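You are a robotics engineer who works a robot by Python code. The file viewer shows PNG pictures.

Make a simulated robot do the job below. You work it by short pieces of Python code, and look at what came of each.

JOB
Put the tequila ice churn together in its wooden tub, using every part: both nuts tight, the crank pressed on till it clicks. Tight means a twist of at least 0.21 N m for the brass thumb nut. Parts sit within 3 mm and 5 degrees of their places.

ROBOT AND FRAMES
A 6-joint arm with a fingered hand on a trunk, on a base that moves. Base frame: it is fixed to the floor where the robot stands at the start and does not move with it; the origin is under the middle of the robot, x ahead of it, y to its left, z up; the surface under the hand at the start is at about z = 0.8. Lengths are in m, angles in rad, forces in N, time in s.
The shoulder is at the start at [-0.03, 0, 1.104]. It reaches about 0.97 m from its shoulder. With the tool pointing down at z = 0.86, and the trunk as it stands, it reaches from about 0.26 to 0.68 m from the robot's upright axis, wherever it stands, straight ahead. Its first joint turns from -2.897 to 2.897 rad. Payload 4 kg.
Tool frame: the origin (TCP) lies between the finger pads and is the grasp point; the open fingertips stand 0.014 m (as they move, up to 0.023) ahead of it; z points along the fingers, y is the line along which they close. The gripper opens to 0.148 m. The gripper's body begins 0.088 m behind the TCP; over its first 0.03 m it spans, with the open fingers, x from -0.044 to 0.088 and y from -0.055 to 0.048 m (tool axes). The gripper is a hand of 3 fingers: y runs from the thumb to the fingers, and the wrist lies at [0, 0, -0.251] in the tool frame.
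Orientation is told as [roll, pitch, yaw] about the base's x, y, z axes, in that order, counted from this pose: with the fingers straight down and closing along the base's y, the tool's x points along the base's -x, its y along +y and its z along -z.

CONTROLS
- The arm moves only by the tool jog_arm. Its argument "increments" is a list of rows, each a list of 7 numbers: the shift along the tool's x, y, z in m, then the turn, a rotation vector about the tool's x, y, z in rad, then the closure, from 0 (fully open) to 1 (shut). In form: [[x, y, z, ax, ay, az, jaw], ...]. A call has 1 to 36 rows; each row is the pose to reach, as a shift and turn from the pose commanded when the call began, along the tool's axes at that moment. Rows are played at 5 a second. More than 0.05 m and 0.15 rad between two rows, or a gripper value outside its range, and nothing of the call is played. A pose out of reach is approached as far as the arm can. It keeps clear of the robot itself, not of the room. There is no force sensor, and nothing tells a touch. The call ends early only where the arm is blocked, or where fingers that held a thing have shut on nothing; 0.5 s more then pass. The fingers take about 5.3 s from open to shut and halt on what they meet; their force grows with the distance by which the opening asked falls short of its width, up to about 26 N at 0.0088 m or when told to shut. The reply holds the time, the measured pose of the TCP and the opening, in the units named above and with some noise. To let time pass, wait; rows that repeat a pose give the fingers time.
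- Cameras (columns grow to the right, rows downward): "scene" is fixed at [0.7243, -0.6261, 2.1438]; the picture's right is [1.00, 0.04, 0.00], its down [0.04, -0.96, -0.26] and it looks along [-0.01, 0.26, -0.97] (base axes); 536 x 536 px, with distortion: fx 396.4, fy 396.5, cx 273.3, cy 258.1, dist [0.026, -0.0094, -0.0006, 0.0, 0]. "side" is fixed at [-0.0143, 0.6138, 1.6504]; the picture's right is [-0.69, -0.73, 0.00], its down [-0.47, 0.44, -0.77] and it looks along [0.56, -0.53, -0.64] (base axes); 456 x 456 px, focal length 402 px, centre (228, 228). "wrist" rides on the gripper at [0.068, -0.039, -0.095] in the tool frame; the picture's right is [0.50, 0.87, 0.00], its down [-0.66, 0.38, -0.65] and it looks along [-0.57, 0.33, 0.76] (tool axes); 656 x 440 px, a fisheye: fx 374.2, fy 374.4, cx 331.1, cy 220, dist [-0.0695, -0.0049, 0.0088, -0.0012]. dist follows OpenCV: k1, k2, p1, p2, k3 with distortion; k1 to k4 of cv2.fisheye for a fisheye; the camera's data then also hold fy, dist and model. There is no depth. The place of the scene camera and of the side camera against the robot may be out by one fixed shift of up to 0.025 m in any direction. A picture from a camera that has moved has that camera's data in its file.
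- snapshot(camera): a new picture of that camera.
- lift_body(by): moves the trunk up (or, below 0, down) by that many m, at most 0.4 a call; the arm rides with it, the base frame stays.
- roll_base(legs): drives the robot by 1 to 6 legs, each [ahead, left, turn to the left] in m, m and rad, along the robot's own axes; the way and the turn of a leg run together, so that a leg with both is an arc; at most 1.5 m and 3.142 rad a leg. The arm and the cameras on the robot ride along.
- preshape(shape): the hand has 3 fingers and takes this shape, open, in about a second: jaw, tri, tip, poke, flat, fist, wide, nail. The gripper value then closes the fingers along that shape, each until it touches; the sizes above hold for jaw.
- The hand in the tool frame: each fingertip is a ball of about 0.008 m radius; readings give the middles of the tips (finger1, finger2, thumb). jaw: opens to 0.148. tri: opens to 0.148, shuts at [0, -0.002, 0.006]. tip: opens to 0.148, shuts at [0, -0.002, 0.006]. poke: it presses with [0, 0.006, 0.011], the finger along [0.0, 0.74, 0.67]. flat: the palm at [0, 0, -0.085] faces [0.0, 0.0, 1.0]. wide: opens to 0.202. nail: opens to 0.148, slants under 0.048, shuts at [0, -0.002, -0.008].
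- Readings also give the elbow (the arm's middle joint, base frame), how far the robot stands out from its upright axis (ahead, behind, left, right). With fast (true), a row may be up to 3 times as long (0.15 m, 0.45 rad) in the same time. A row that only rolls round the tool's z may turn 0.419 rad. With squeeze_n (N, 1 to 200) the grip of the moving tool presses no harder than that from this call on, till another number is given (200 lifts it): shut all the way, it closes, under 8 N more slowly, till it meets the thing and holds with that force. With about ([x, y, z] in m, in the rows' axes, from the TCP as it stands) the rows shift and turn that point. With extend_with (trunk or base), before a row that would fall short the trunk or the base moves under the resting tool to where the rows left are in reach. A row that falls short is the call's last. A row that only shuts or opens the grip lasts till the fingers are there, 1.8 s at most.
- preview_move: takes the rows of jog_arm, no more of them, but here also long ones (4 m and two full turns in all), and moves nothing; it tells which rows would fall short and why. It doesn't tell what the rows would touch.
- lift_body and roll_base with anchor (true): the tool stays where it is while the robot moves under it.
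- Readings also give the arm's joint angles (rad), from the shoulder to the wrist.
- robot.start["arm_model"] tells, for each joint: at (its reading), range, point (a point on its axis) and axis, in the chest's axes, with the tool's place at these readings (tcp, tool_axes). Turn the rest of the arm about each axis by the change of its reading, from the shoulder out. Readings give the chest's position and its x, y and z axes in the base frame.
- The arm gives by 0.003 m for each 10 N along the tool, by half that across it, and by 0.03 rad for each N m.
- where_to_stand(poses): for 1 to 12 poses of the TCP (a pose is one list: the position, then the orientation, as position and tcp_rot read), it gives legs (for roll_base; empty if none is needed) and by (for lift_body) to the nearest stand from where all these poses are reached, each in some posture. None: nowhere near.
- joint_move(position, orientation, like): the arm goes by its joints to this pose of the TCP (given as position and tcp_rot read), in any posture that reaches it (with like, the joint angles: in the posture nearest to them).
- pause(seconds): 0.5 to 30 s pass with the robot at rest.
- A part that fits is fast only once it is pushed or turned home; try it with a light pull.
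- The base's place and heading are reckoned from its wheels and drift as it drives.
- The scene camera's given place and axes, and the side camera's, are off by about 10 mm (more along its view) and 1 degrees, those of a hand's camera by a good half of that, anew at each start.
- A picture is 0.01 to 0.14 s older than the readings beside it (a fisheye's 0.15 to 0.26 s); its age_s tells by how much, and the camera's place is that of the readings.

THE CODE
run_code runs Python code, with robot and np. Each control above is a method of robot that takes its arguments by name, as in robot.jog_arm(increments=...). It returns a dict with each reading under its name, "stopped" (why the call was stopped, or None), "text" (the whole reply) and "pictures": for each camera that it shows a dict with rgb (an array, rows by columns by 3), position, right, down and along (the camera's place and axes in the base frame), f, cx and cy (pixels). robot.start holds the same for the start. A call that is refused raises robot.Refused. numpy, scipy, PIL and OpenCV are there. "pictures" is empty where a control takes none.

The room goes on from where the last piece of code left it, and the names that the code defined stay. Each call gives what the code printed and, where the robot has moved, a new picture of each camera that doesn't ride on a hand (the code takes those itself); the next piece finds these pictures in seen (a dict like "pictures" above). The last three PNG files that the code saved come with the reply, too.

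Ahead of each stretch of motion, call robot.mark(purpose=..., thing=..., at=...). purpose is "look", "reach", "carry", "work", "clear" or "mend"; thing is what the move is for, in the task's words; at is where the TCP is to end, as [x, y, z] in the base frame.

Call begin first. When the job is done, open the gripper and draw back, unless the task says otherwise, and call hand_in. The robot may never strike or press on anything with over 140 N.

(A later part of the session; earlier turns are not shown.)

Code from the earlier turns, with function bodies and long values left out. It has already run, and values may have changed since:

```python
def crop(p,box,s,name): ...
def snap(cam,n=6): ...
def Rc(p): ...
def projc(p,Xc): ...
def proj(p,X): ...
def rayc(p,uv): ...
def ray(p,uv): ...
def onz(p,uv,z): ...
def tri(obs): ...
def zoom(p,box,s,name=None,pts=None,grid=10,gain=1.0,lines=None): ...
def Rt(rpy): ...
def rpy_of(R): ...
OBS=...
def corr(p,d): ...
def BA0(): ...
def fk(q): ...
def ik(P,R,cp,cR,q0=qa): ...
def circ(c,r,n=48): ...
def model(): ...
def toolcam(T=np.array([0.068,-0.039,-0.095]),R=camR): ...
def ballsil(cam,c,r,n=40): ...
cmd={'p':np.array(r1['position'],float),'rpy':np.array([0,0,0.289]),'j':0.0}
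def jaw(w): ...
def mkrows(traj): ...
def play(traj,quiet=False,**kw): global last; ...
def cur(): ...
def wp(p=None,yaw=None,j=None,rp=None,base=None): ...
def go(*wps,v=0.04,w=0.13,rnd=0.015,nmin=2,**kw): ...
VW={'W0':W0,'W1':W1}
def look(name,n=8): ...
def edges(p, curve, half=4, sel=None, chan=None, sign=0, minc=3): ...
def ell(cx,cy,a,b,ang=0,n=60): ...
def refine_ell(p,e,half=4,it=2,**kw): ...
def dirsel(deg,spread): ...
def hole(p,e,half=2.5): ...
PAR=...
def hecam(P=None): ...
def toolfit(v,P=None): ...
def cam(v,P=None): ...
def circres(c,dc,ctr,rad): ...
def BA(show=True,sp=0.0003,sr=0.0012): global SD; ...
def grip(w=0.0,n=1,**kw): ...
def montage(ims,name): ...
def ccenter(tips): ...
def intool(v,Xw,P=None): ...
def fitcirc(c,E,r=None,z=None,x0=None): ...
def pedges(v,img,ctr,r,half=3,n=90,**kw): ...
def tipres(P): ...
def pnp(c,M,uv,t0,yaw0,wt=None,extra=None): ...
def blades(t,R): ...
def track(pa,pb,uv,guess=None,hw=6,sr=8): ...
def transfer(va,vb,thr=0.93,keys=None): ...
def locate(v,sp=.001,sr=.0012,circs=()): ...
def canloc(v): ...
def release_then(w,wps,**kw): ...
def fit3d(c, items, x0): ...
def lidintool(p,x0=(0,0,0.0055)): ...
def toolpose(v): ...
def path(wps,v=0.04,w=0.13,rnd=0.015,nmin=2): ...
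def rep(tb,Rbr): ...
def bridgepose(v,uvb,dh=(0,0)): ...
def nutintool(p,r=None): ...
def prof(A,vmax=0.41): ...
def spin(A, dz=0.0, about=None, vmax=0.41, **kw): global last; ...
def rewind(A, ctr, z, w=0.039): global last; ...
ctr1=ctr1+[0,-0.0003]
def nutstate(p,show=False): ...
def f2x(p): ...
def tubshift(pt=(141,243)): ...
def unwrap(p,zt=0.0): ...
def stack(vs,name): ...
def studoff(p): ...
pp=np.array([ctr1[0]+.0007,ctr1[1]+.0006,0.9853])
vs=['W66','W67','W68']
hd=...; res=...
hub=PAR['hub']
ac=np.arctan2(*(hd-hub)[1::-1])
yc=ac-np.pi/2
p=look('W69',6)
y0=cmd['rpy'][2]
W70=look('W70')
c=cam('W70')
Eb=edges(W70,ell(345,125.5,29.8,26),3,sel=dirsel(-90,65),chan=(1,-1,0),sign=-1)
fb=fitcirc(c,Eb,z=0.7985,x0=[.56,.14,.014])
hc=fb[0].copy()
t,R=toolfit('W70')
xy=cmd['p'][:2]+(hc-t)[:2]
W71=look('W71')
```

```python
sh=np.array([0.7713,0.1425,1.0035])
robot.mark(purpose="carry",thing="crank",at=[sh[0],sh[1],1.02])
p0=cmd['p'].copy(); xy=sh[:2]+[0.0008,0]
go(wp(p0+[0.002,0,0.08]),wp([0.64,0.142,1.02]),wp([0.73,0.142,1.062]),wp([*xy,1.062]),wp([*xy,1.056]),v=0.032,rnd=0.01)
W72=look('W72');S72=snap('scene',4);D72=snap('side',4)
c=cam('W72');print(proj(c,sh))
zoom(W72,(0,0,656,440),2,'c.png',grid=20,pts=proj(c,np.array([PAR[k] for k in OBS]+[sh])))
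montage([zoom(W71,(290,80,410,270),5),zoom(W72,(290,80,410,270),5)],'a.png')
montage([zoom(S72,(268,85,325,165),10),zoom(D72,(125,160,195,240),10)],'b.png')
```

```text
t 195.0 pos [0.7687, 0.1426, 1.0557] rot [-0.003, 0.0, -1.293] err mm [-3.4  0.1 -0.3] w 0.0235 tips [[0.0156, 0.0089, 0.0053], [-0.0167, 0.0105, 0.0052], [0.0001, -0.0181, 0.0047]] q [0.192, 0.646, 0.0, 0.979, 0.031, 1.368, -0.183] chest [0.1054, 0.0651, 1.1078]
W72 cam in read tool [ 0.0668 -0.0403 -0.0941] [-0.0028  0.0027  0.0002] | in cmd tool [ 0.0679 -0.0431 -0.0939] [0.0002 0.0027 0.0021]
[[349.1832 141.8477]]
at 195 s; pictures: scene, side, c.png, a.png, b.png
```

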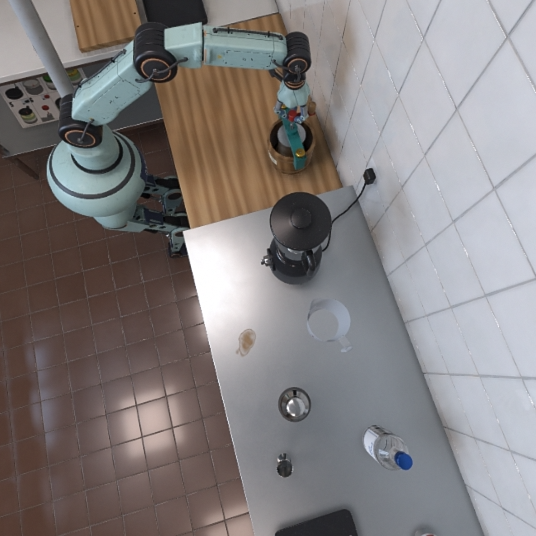

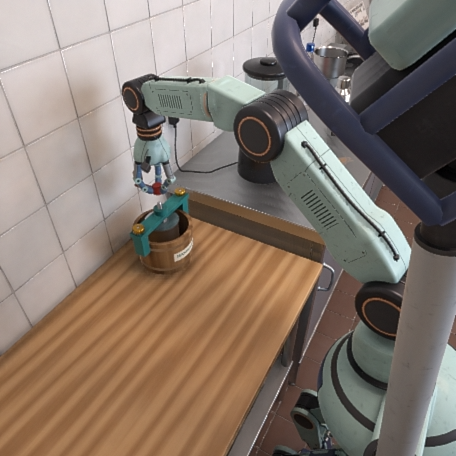

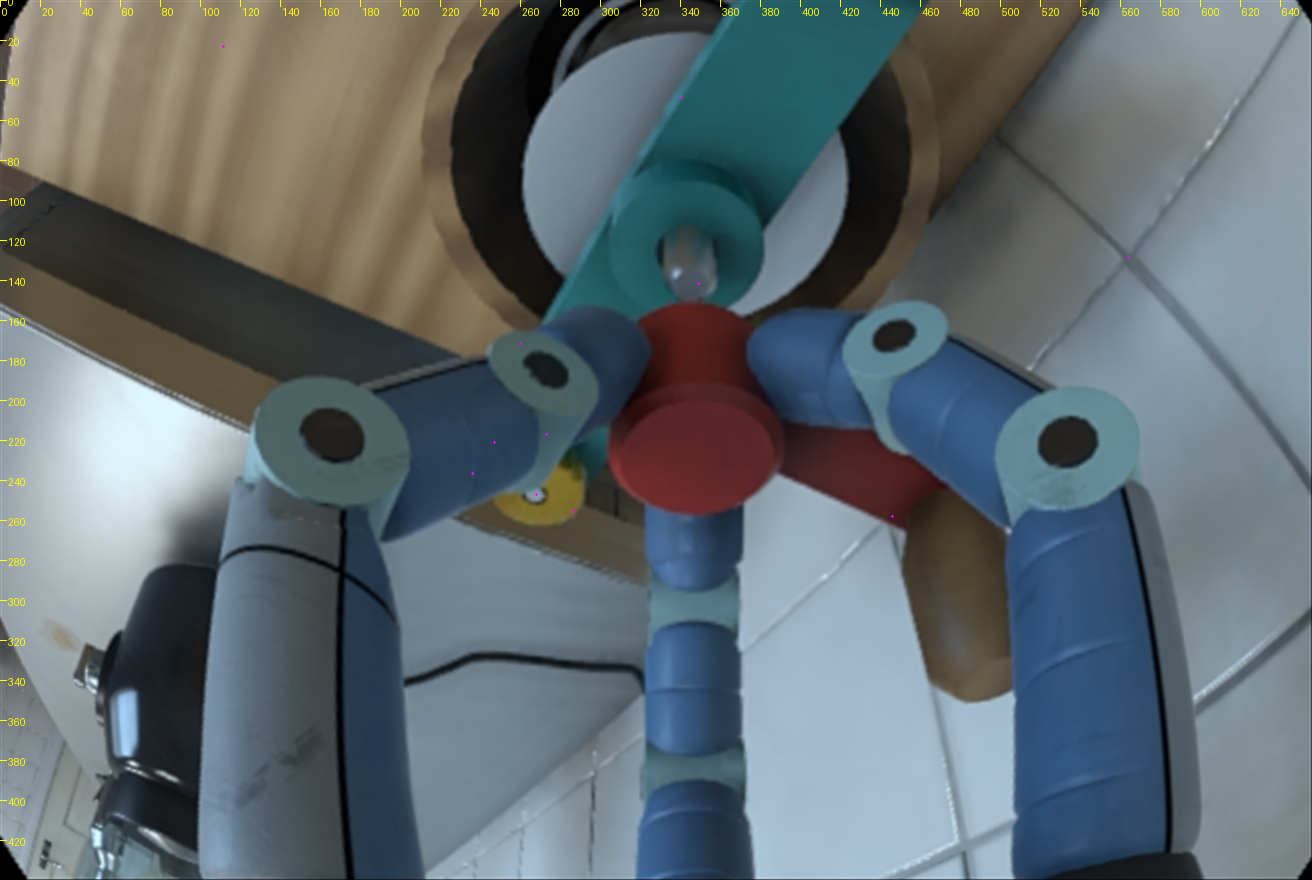

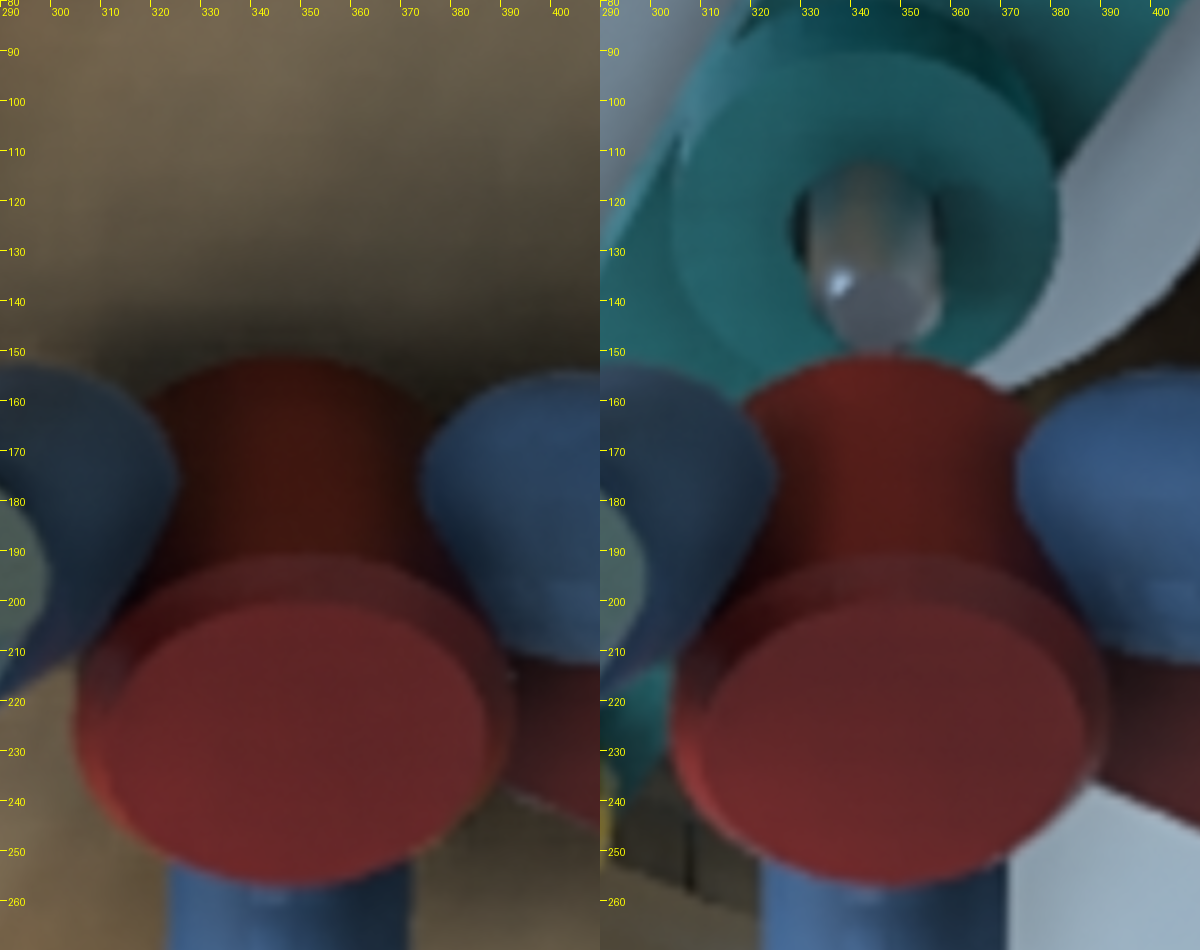

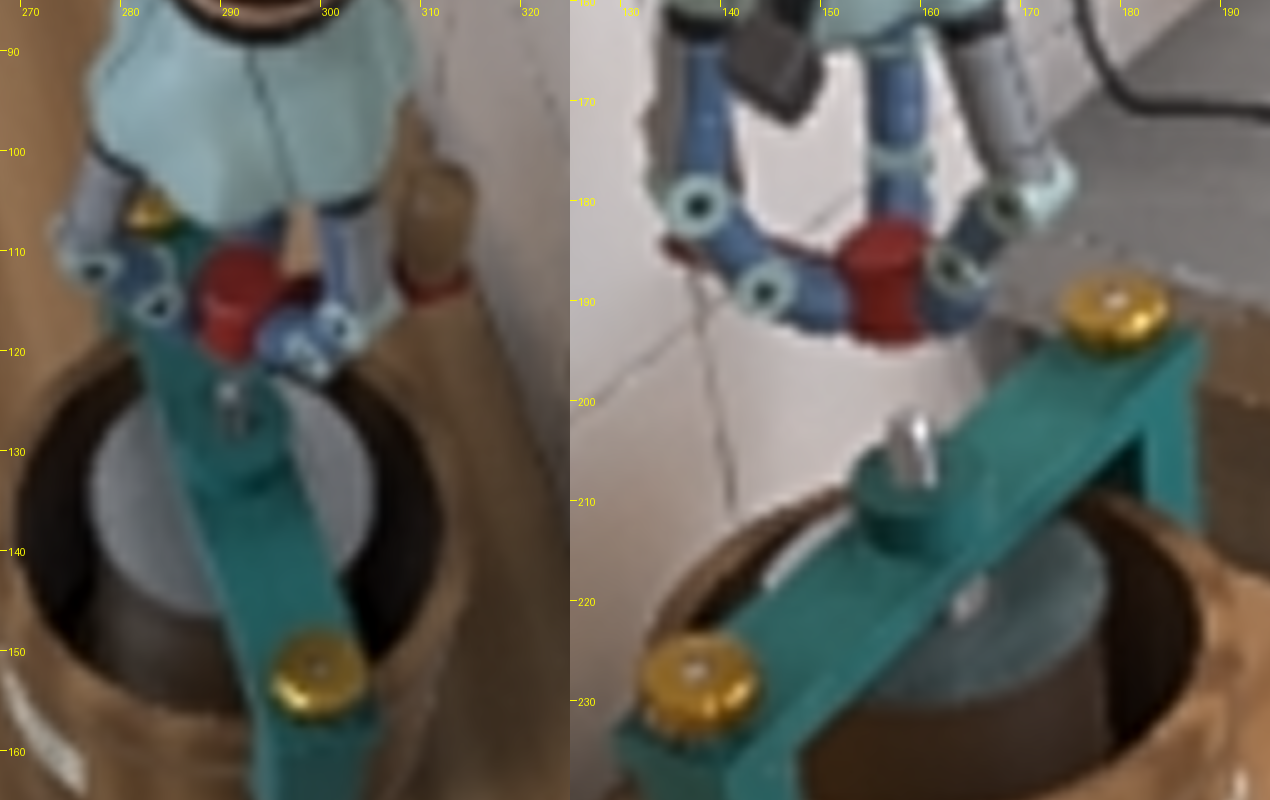

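```python
h=hecam()
def hubintool(p):
    Et,e=refine_ell(p,(349,228.5,38,28.5,-3),6,it=3,chan=(1,0,0),minc=1.0,sel=lambda q,n:n[1]>0.8 or n[1]<-0.2 or n[0]>0.5)
    return fitcirc(h,Et,r=.012,x0=[0,0,-.004]),np.round(e,1)
Eb=edges(W72,ell(345.5,182,38,31),3,sel=lambda q,n:n[1]<0 and 321<q[0]<373,chan=(1,-1,0),sign=-1)
fb=fitcirc(h,Eb,r=.014,z=.020,x0=[0,0,0]);print(fb,hubintool(W72))
OBS['s1t']['W72']=(267.7,247.5);OBS['tB']['W72']=(564.3,129.3);locate('W72')
c=cam('W72');sh=onz(c,[(345.3,142.2)],1.0035)[0];t,R=toolfit('W72');d=t+R@fb[0]-sh;print(sh,d)
xy=cmd['p'][:2]-d[:2]*0.9
play([wp([*xy,z]) for z in (1.053,1.045,1.035,1.028,1.0245,1.022,1.0195,1.018,1.0175)])
W73=look('W73');print(hubintool(W73));D73=snap('side',4)
montage([zoom(W73,(270,80,430,290),4),zoom(D73,(135,175,185,230),14)],'a.png')
```

```text
(array([-0.0016,  0.0007,  0.02  ]), 0.014, np.float64(0.12084083755025968)) ((array([-0.0003,  0.0001, -0.0074]), 0.012, np.float64(0.5181145140170078)), array([348.1, 229.1,  28.6,  39.2,  85.7]))
loc W72 [ 0.0002  0.0004 -0.0003  0.      0.0001  0.0001] 0.05 tool-cmd [-3.4 -0.2 -0.9]
[0.7703 0.1416 1.0035] [-0.0005 -0.0007  0.0316]
t 197.0 pos [0.7711, 0.1422, 1.0175] rot [-0.001, 0.0, -1.293] err mm [-1.4 -0.9  0. ] w 0.0235 tips [[0.0168, 0.0087, 0.0047], [-0.0167, 0.0105, 0.0052], [0.0001, -0.0181, 0.0047]] q [0.19, 0.668, 0.0, 1.054, 0.031, 1.272, -0.187] chest [0.1054, 0.0651, 1.1078]
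W73 cam in read tool [ 0.0672 -0.0401 -0.0929] [ 0.0003  0.0006 -0.0005] | in cmd tool [ 0.0669 -0.0415 -0.0929] [0.0013 0.0006 0.0014]
((array([ 0.0002, -0.0005, -0.0079]), 0.012, np.float64(0.5464702824377842)), array([347.6, 228.3,  29. ,  39.3,  86.5]))
at 197 s; pictures: scene, side, a.png
```

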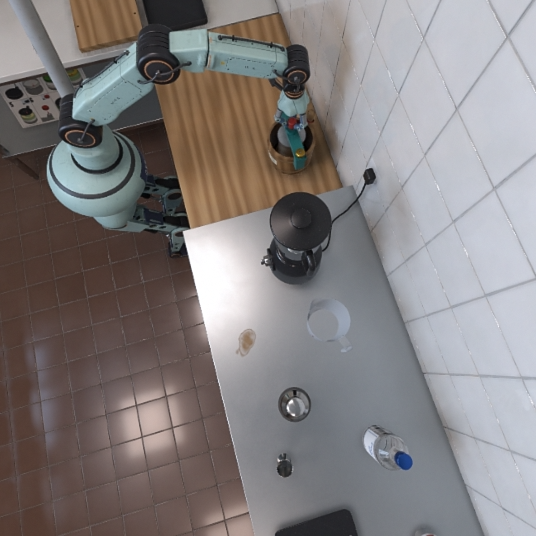

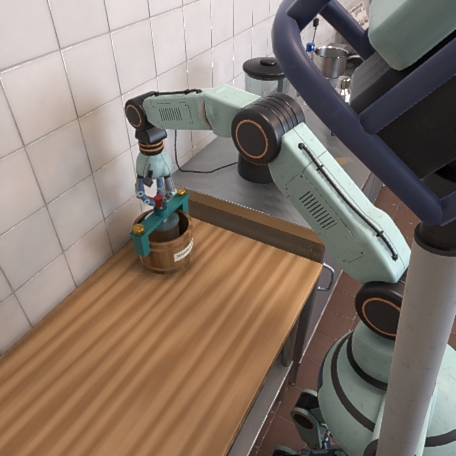

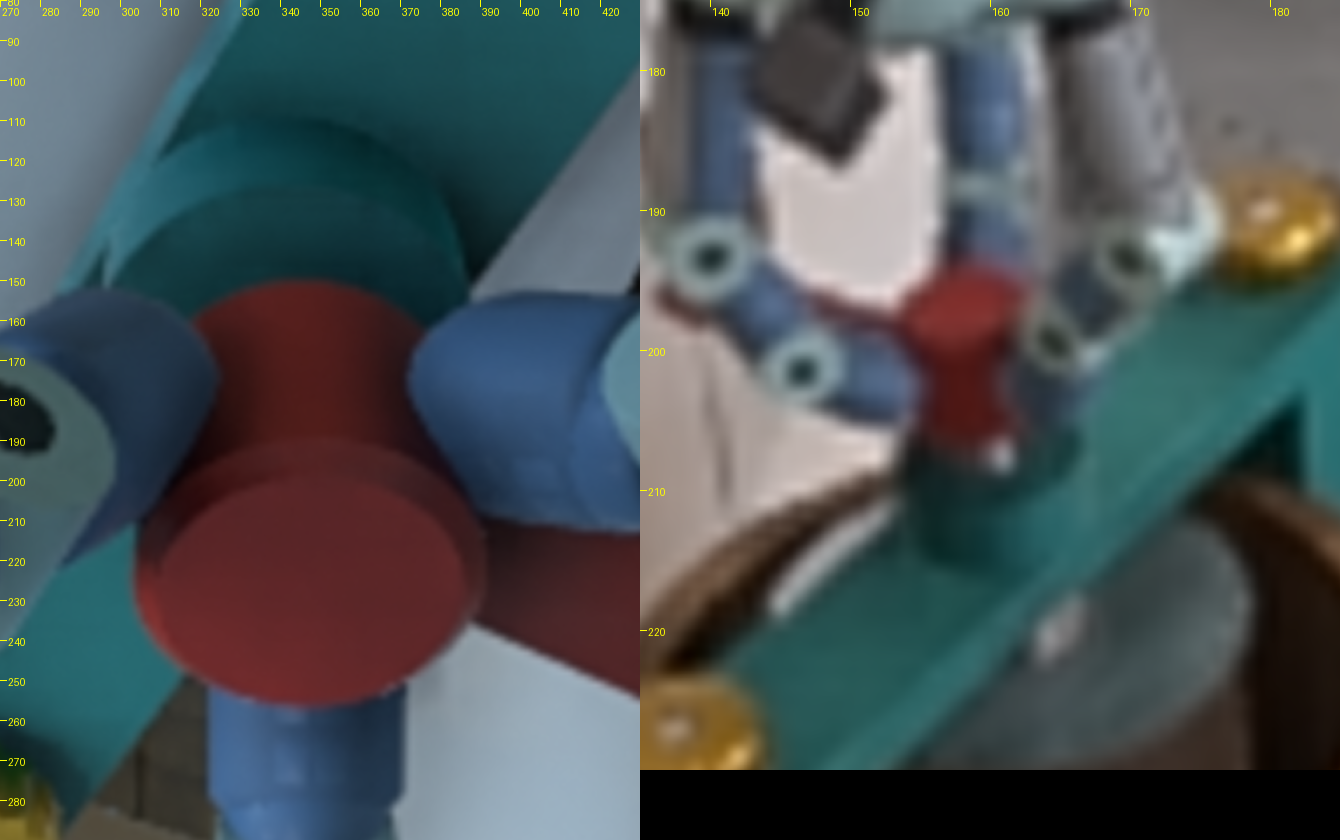

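```python
robot.mark(purpose="work",thing="crank",at=[sh[0],sh[1],1.006])
xy=cmd['p'][:2]+[-0.0005,0.0002]
play([wp([*xy,z]) for z in (1.016,1.013,1.010,1.007,1.0045,1.0025,1.002)],squeeze_n=200)
W74=look('W74');print(hubintool(W74));D74=snap('side',4)
montage([zoom(W74,(270,80,430,290),4),zoom(D74,(135,175,185,230),14)],'a.png')
```

```text
t 198.6 pos [0.7711, 0.1424, 1.0041] rot [0.001, 0.002, -1.293] err mm [-0.9 -0.9  2.1] w 0.0237 tips [[0.0156, 0.0089, 0.0048], [-0.017, 0.0092, 0.0054], [0.0001, -0.0181, 0.0047]] q [0.188, 0.677, 0.0, 1.073, 0.031, 1.243, -0.185] chest [0.1051, 0.0649, 1.1078]
W74 cam in read tool [ 0.0681 -0.0405 -0.0942] [-0.0012 -0.002  -0.0004] | in cmd tool [ 0.0674 -0.0416 -0.0964] [-0.0022 -0.      0.0015]
((array([ 0.0006, -0.0009, -0.0091]), 0.012, np.float64(0.995089161037482)), array([347.9, 229.8,  29. ,  40.2,  90.2]))
at 199 s; pictures: scene, side, a.png
```

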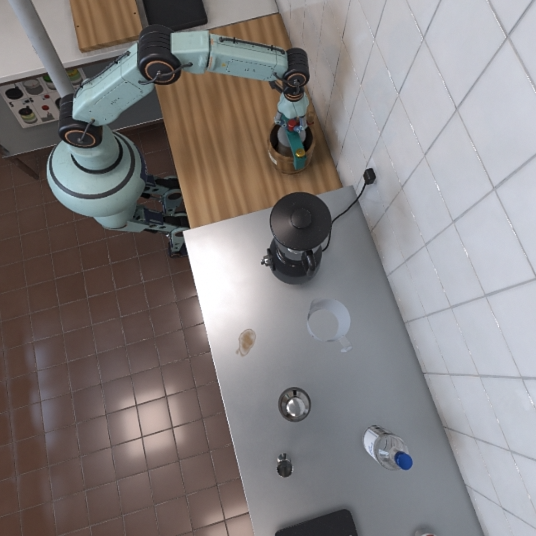

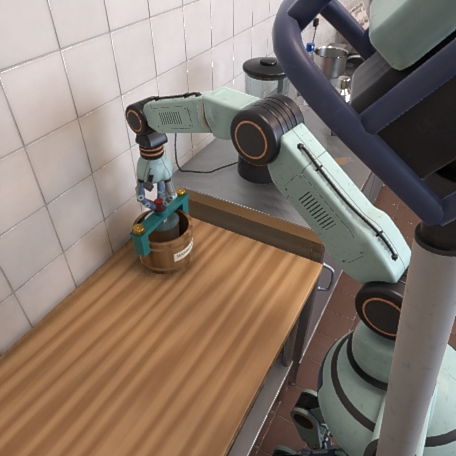

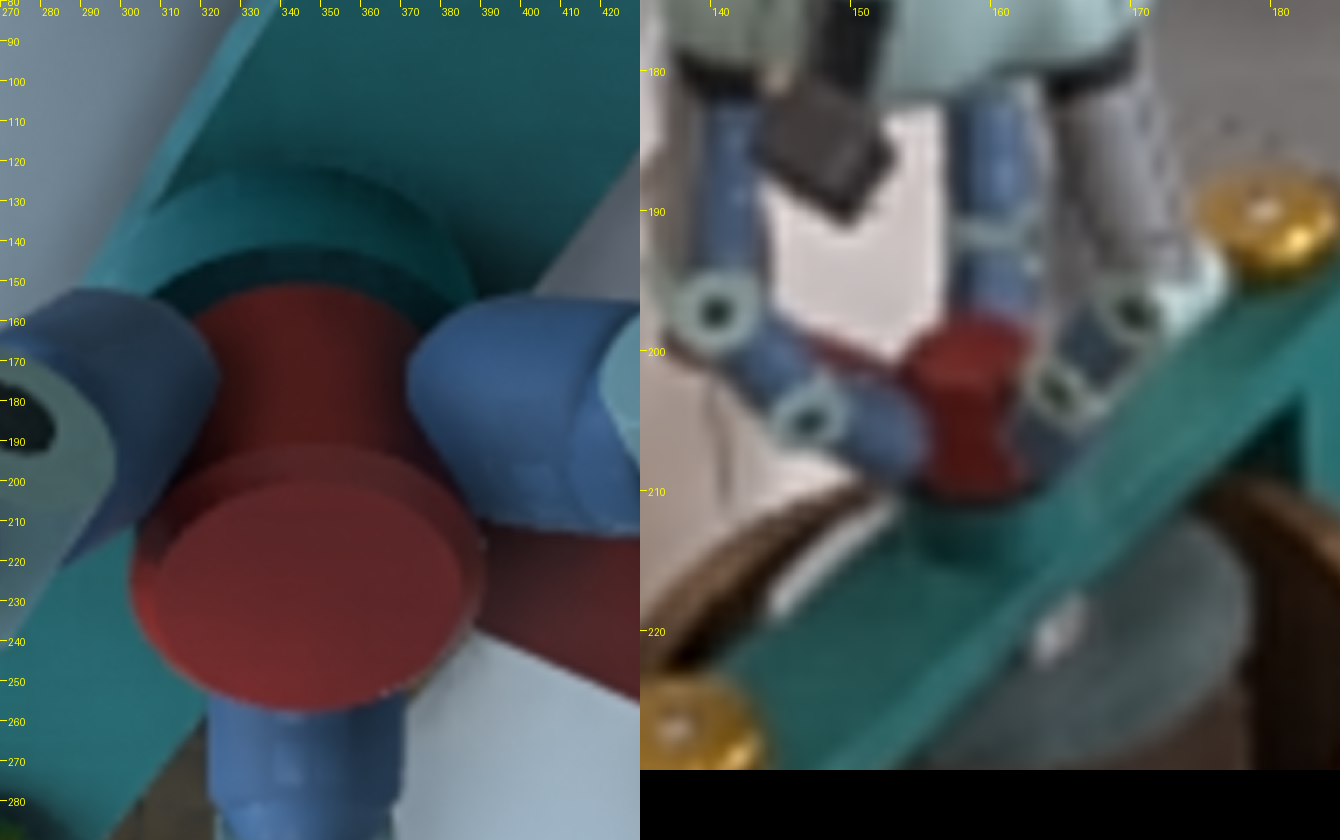

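```python
play([wp([*xy,z]) for z in (1.000,0.9975,0.9958,0.9955)])
W75=look('W75');print(hubintool(W75));D75=snap('side',4)
montage([zoom(W74,(280,100,410,280),4.5),zoom(W75,(280,100,410,280),4.5)],'a.png')
montage([zoom(D74,(135,175,185,230),12),zoom(D75,(135,175,185,230),12)],'b.png')
```

```text
t 199.8 pos [0.7712, 0.1439, 1.0043] rot [0.006, 0.0, -1.294] err mm [-0.8  0.6  8.8] w 0.0239 tips [[0.0154, 0.0089, 0.0042], [-0.0158, 0.0093, 0.0039], [0.0001, -0.0181, 0.0047]] q [0.188, 0.679, 0.0, 1.073, 0.03, 1.237, -0.183] chest [0.1043, 0.0629, 1.1083]
W75 cam in read tool [ 0.0669 -0.0415 -0.0931] [ 0.0021  0.0012 -0.0015] | in cmd tool [ 0.0679 -0.0425 -0.1016] [-0.0039  0.0012  0.0014]
((array([ 0.0027, -0.0015, -0.012 ]), 0.012, np.float64(1.6697851086024038)), array([349. , 230.5,  28.9,  43.4,  80.7]))
at 200 s; pictures: scene, side, a.png, b.png
```

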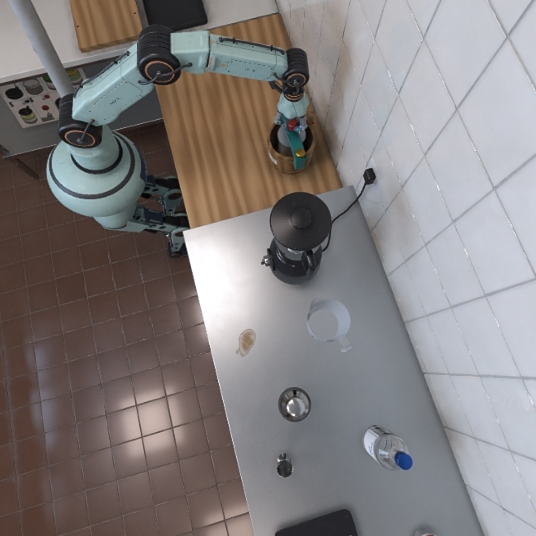

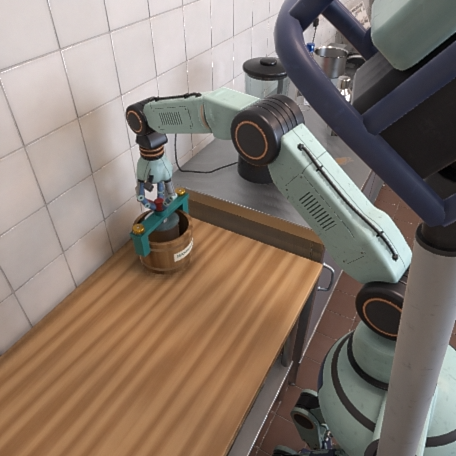

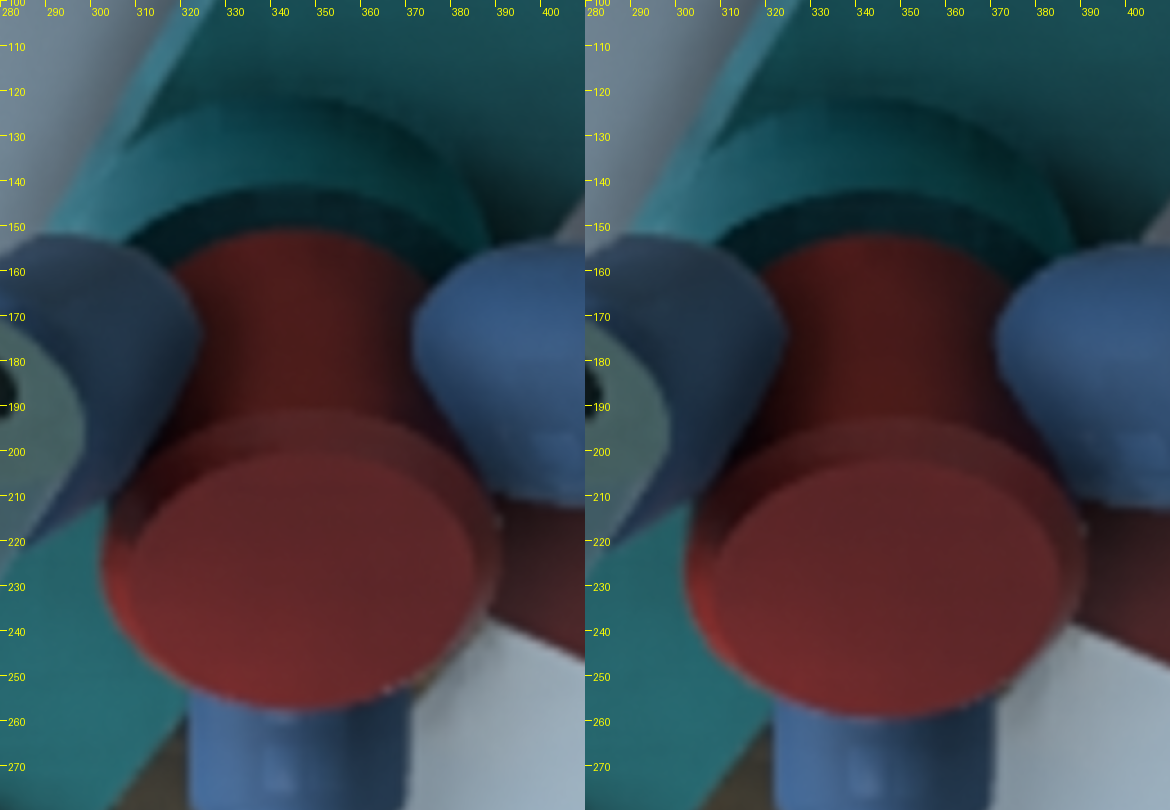

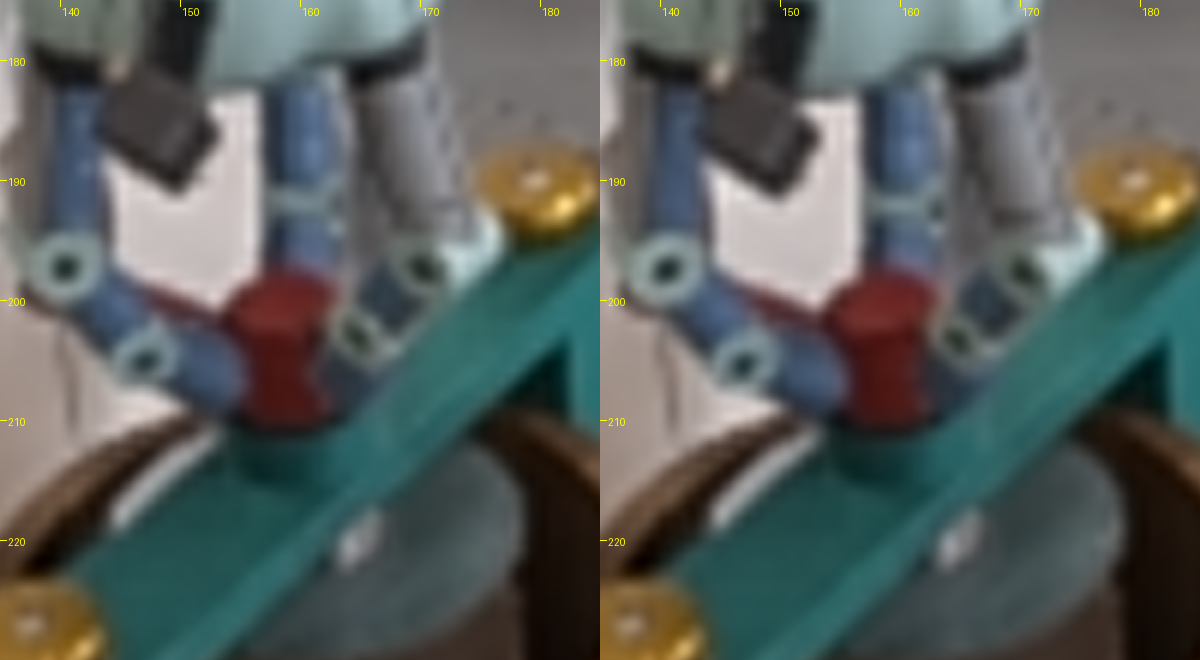

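```python
import inspect
print(cmd, xy)
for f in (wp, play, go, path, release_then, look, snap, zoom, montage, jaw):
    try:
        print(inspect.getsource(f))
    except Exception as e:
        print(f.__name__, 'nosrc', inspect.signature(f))
```

```text
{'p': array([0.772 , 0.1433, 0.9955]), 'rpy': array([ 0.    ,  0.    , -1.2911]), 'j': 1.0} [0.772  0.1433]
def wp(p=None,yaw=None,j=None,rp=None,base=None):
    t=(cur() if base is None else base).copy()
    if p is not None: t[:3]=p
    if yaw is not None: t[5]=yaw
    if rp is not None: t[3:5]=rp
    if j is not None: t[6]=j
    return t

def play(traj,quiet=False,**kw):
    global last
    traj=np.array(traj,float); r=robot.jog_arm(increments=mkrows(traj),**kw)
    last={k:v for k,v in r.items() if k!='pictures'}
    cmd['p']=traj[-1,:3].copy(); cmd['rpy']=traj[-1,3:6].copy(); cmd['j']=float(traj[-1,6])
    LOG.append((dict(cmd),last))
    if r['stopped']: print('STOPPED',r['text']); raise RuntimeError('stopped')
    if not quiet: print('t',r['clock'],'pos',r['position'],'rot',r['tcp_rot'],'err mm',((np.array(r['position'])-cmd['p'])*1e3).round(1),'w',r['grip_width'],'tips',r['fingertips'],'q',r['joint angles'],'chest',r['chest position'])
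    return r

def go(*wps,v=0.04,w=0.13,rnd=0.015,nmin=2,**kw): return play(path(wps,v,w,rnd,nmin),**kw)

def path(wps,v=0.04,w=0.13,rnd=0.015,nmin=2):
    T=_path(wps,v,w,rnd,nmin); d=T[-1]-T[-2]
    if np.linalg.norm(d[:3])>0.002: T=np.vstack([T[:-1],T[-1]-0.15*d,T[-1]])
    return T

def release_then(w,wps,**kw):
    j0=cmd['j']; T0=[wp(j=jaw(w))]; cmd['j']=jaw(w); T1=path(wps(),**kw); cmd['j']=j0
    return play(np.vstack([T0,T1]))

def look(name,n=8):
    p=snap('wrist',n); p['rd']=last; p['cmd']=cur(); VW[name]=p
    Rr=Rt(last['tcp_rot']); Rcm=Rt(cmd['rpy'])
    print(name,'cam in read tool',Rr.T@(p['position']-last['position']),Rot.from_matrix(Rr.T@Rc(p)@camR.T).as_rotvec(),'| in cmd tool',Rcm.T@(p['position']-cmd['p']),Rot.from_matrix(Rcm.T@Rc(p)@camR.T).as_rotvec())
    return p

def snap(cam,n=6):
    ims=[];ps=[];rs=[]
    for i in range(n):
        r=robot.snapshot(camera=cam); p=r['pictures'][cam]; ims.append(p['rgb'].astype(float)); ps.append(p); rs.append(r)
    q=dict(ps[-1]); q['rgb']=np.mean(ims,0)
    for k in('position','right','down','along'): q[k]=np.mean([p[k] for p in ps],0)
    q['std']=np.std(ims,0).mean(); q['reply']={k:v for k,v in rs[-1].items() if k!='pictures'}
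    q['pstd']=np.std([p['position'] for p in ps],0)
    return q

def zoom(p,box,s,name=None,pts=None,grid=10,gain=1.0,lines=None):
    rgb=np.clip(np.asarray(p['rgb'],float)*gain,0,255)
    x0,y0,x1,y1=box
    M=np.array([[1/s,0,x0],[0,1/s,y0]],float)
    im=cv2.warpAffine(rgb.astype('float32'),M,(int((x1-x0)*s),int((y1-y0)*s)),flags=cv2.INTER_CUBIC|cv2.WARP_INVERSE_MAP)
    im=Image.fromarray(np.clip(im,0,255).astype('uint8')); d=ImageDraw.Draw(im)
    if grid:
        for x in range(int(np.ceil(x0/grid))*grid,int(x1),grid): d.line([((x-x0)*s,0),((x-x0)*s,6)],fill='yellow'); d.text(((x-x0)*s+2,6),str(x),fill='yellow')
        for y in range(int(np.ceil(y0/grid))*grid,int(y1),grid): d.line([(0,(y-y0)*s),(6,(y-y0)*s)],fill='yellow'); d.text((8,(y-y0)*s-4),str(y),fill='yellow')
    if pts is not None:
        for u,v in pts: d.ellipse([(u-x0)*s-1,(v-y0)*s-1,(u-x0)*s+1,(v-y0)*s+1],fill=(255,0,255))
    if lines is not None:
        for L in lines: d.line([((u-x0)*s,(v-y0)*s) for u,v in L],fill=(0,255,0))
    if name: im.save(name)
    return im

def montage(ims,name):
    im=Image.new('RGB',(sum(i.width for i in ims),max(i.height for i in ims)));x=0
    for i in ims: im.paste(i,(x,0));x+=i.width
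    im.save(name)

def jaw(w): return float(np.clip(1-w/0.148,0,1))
at 200 s; pictures: none, as the robot has not moved
```

```python
robot.mark(purpose='work',thing='crank',at=[float(xy[0]),float(xy[1]),1.010])
T=[wp([*xy,z]) for z in (1.000,1.004,1.007,1.009,1.010)]
r=play(T)
zs=[robot.snapshot(camera='wrist')['position'] for i in range(8)]
print(np.mean(zs,0),np.std(zs,0))
W76=look('W76'); D76=snap('side',8)
montage([zoom(VW['W75'],(270,80,430,290),4),zoom(W76,(270,80,430,290),4)],'a.png')
montage([zoom(D75,(135,175,185,230),12),zoom(D76,(135,175,185,230),12)],'b.png')
```

```text
t 201.0 pos [0.7702, 0.1434, 1.0091] rot [0.001, 0.003, -1.294] err mm [-1.8  0.1 -0.9] w 0.0233 tips [[0.0148, 0.0089, 0.0052], [-0.0166, 0.009, 0.0047], [0.0001, -0.0181, 0.0047]] q [0.19, 0.672, 0.0, 1.066, 0.031, 1.255, -0.185] chest [0.1056, 0.0648, 1.1087]
Traceback (most recent call last):
  File "code86", line 4, in <module>
    zs=[robot.snapshot(camera='wrist')['position'] for i in range(8)]
        ~~~~~~~~~~~~~~~~~~~~~~~~~~~~~~^^^^^^^^^^^^
KeyError: 'position'
at 201 s; pictures: scene, side
```

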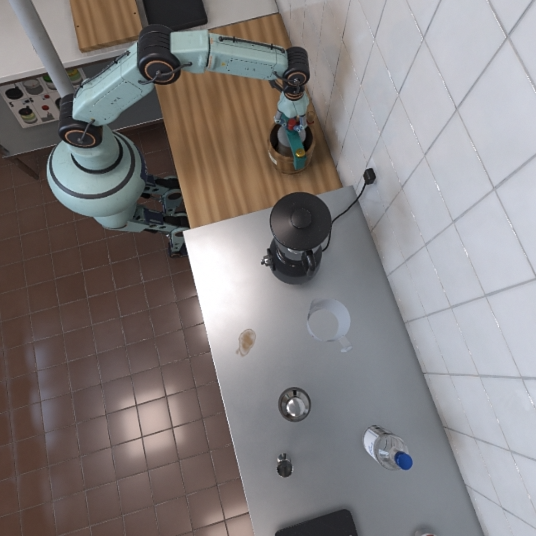

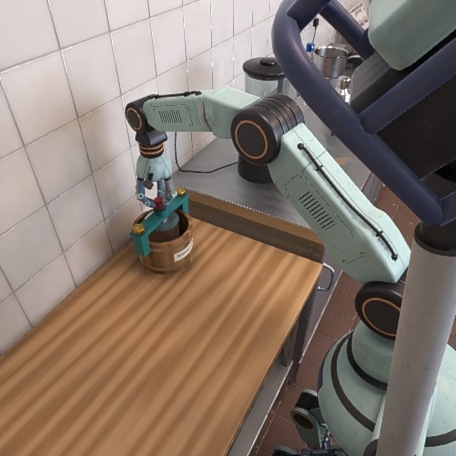

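```python
W76=look('W76'); D76=snap('side',8)
montage([zoom(VW['W74'],(270,80,430,290),4),zoom(VW['W75'],(270,80,430,290),4),zoom(W76,(270,80,430,290),4)],'a.png')
montage([zoom(D75,(135,175,185,230),12),zoom(D76,(135,175,185,230),12)],'b.png')
for k in ('W73','W74','W75','W76'):
    if k in VW: print(k,VW[k]['rd']['position'],VW[k]['cmd'],VW[k]['rd']['fingertips'])
```

```text
W76 cam in read tool [ 0.0673 -0.0395 -0.0938] [ 0.002   0.0006 -0.0007] | in cmd tool [ 0.0677 -0.0412 -0.0931] [0.001  0.0036 0.0022]
W73 [0.7711, 0.1422, 1.0175] [ 0.7725  0.1431  1.0175  0.      0.     -1.2911  1.    ] [[0.0168, 0.0087, 0.0047], [-0.0167, 0.0105, 0.0052], [0.0001, -0.0181, 0.0047]]
W74 [0.7711, 0.1424, 1.0041] [ 0.772   0.1433  1.002   0.      0.     -1.2911  1.    ] [[0.0156, 0.0089, 0.0048], [-0.017, 0.0092, 0.0054], [0.0001, -0.0181, 0.0047]]
W75 [0.7712, 0.1439, 1.0043] [ 0.772   0.1433  0.9955  0.      0.     -1.2911  1.    ] [[0.0154, 0.0089, 0.0042], [-0.0158, 0.0093, 0.0039], [0.0001, -0.0181, 0.0047]]
W76 [0.7702, 0.1434, 1.0091] [ 0.772   0.1433  1.01    0.      0.     -1.2911  1.    ] [[0.0148, 0.0089, 0.0052], [-0.0166, 0.009, 0.0047], [0.0001, -0.0181, 0.0047]]
at 201 s; pictures: a.png, b.png
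```

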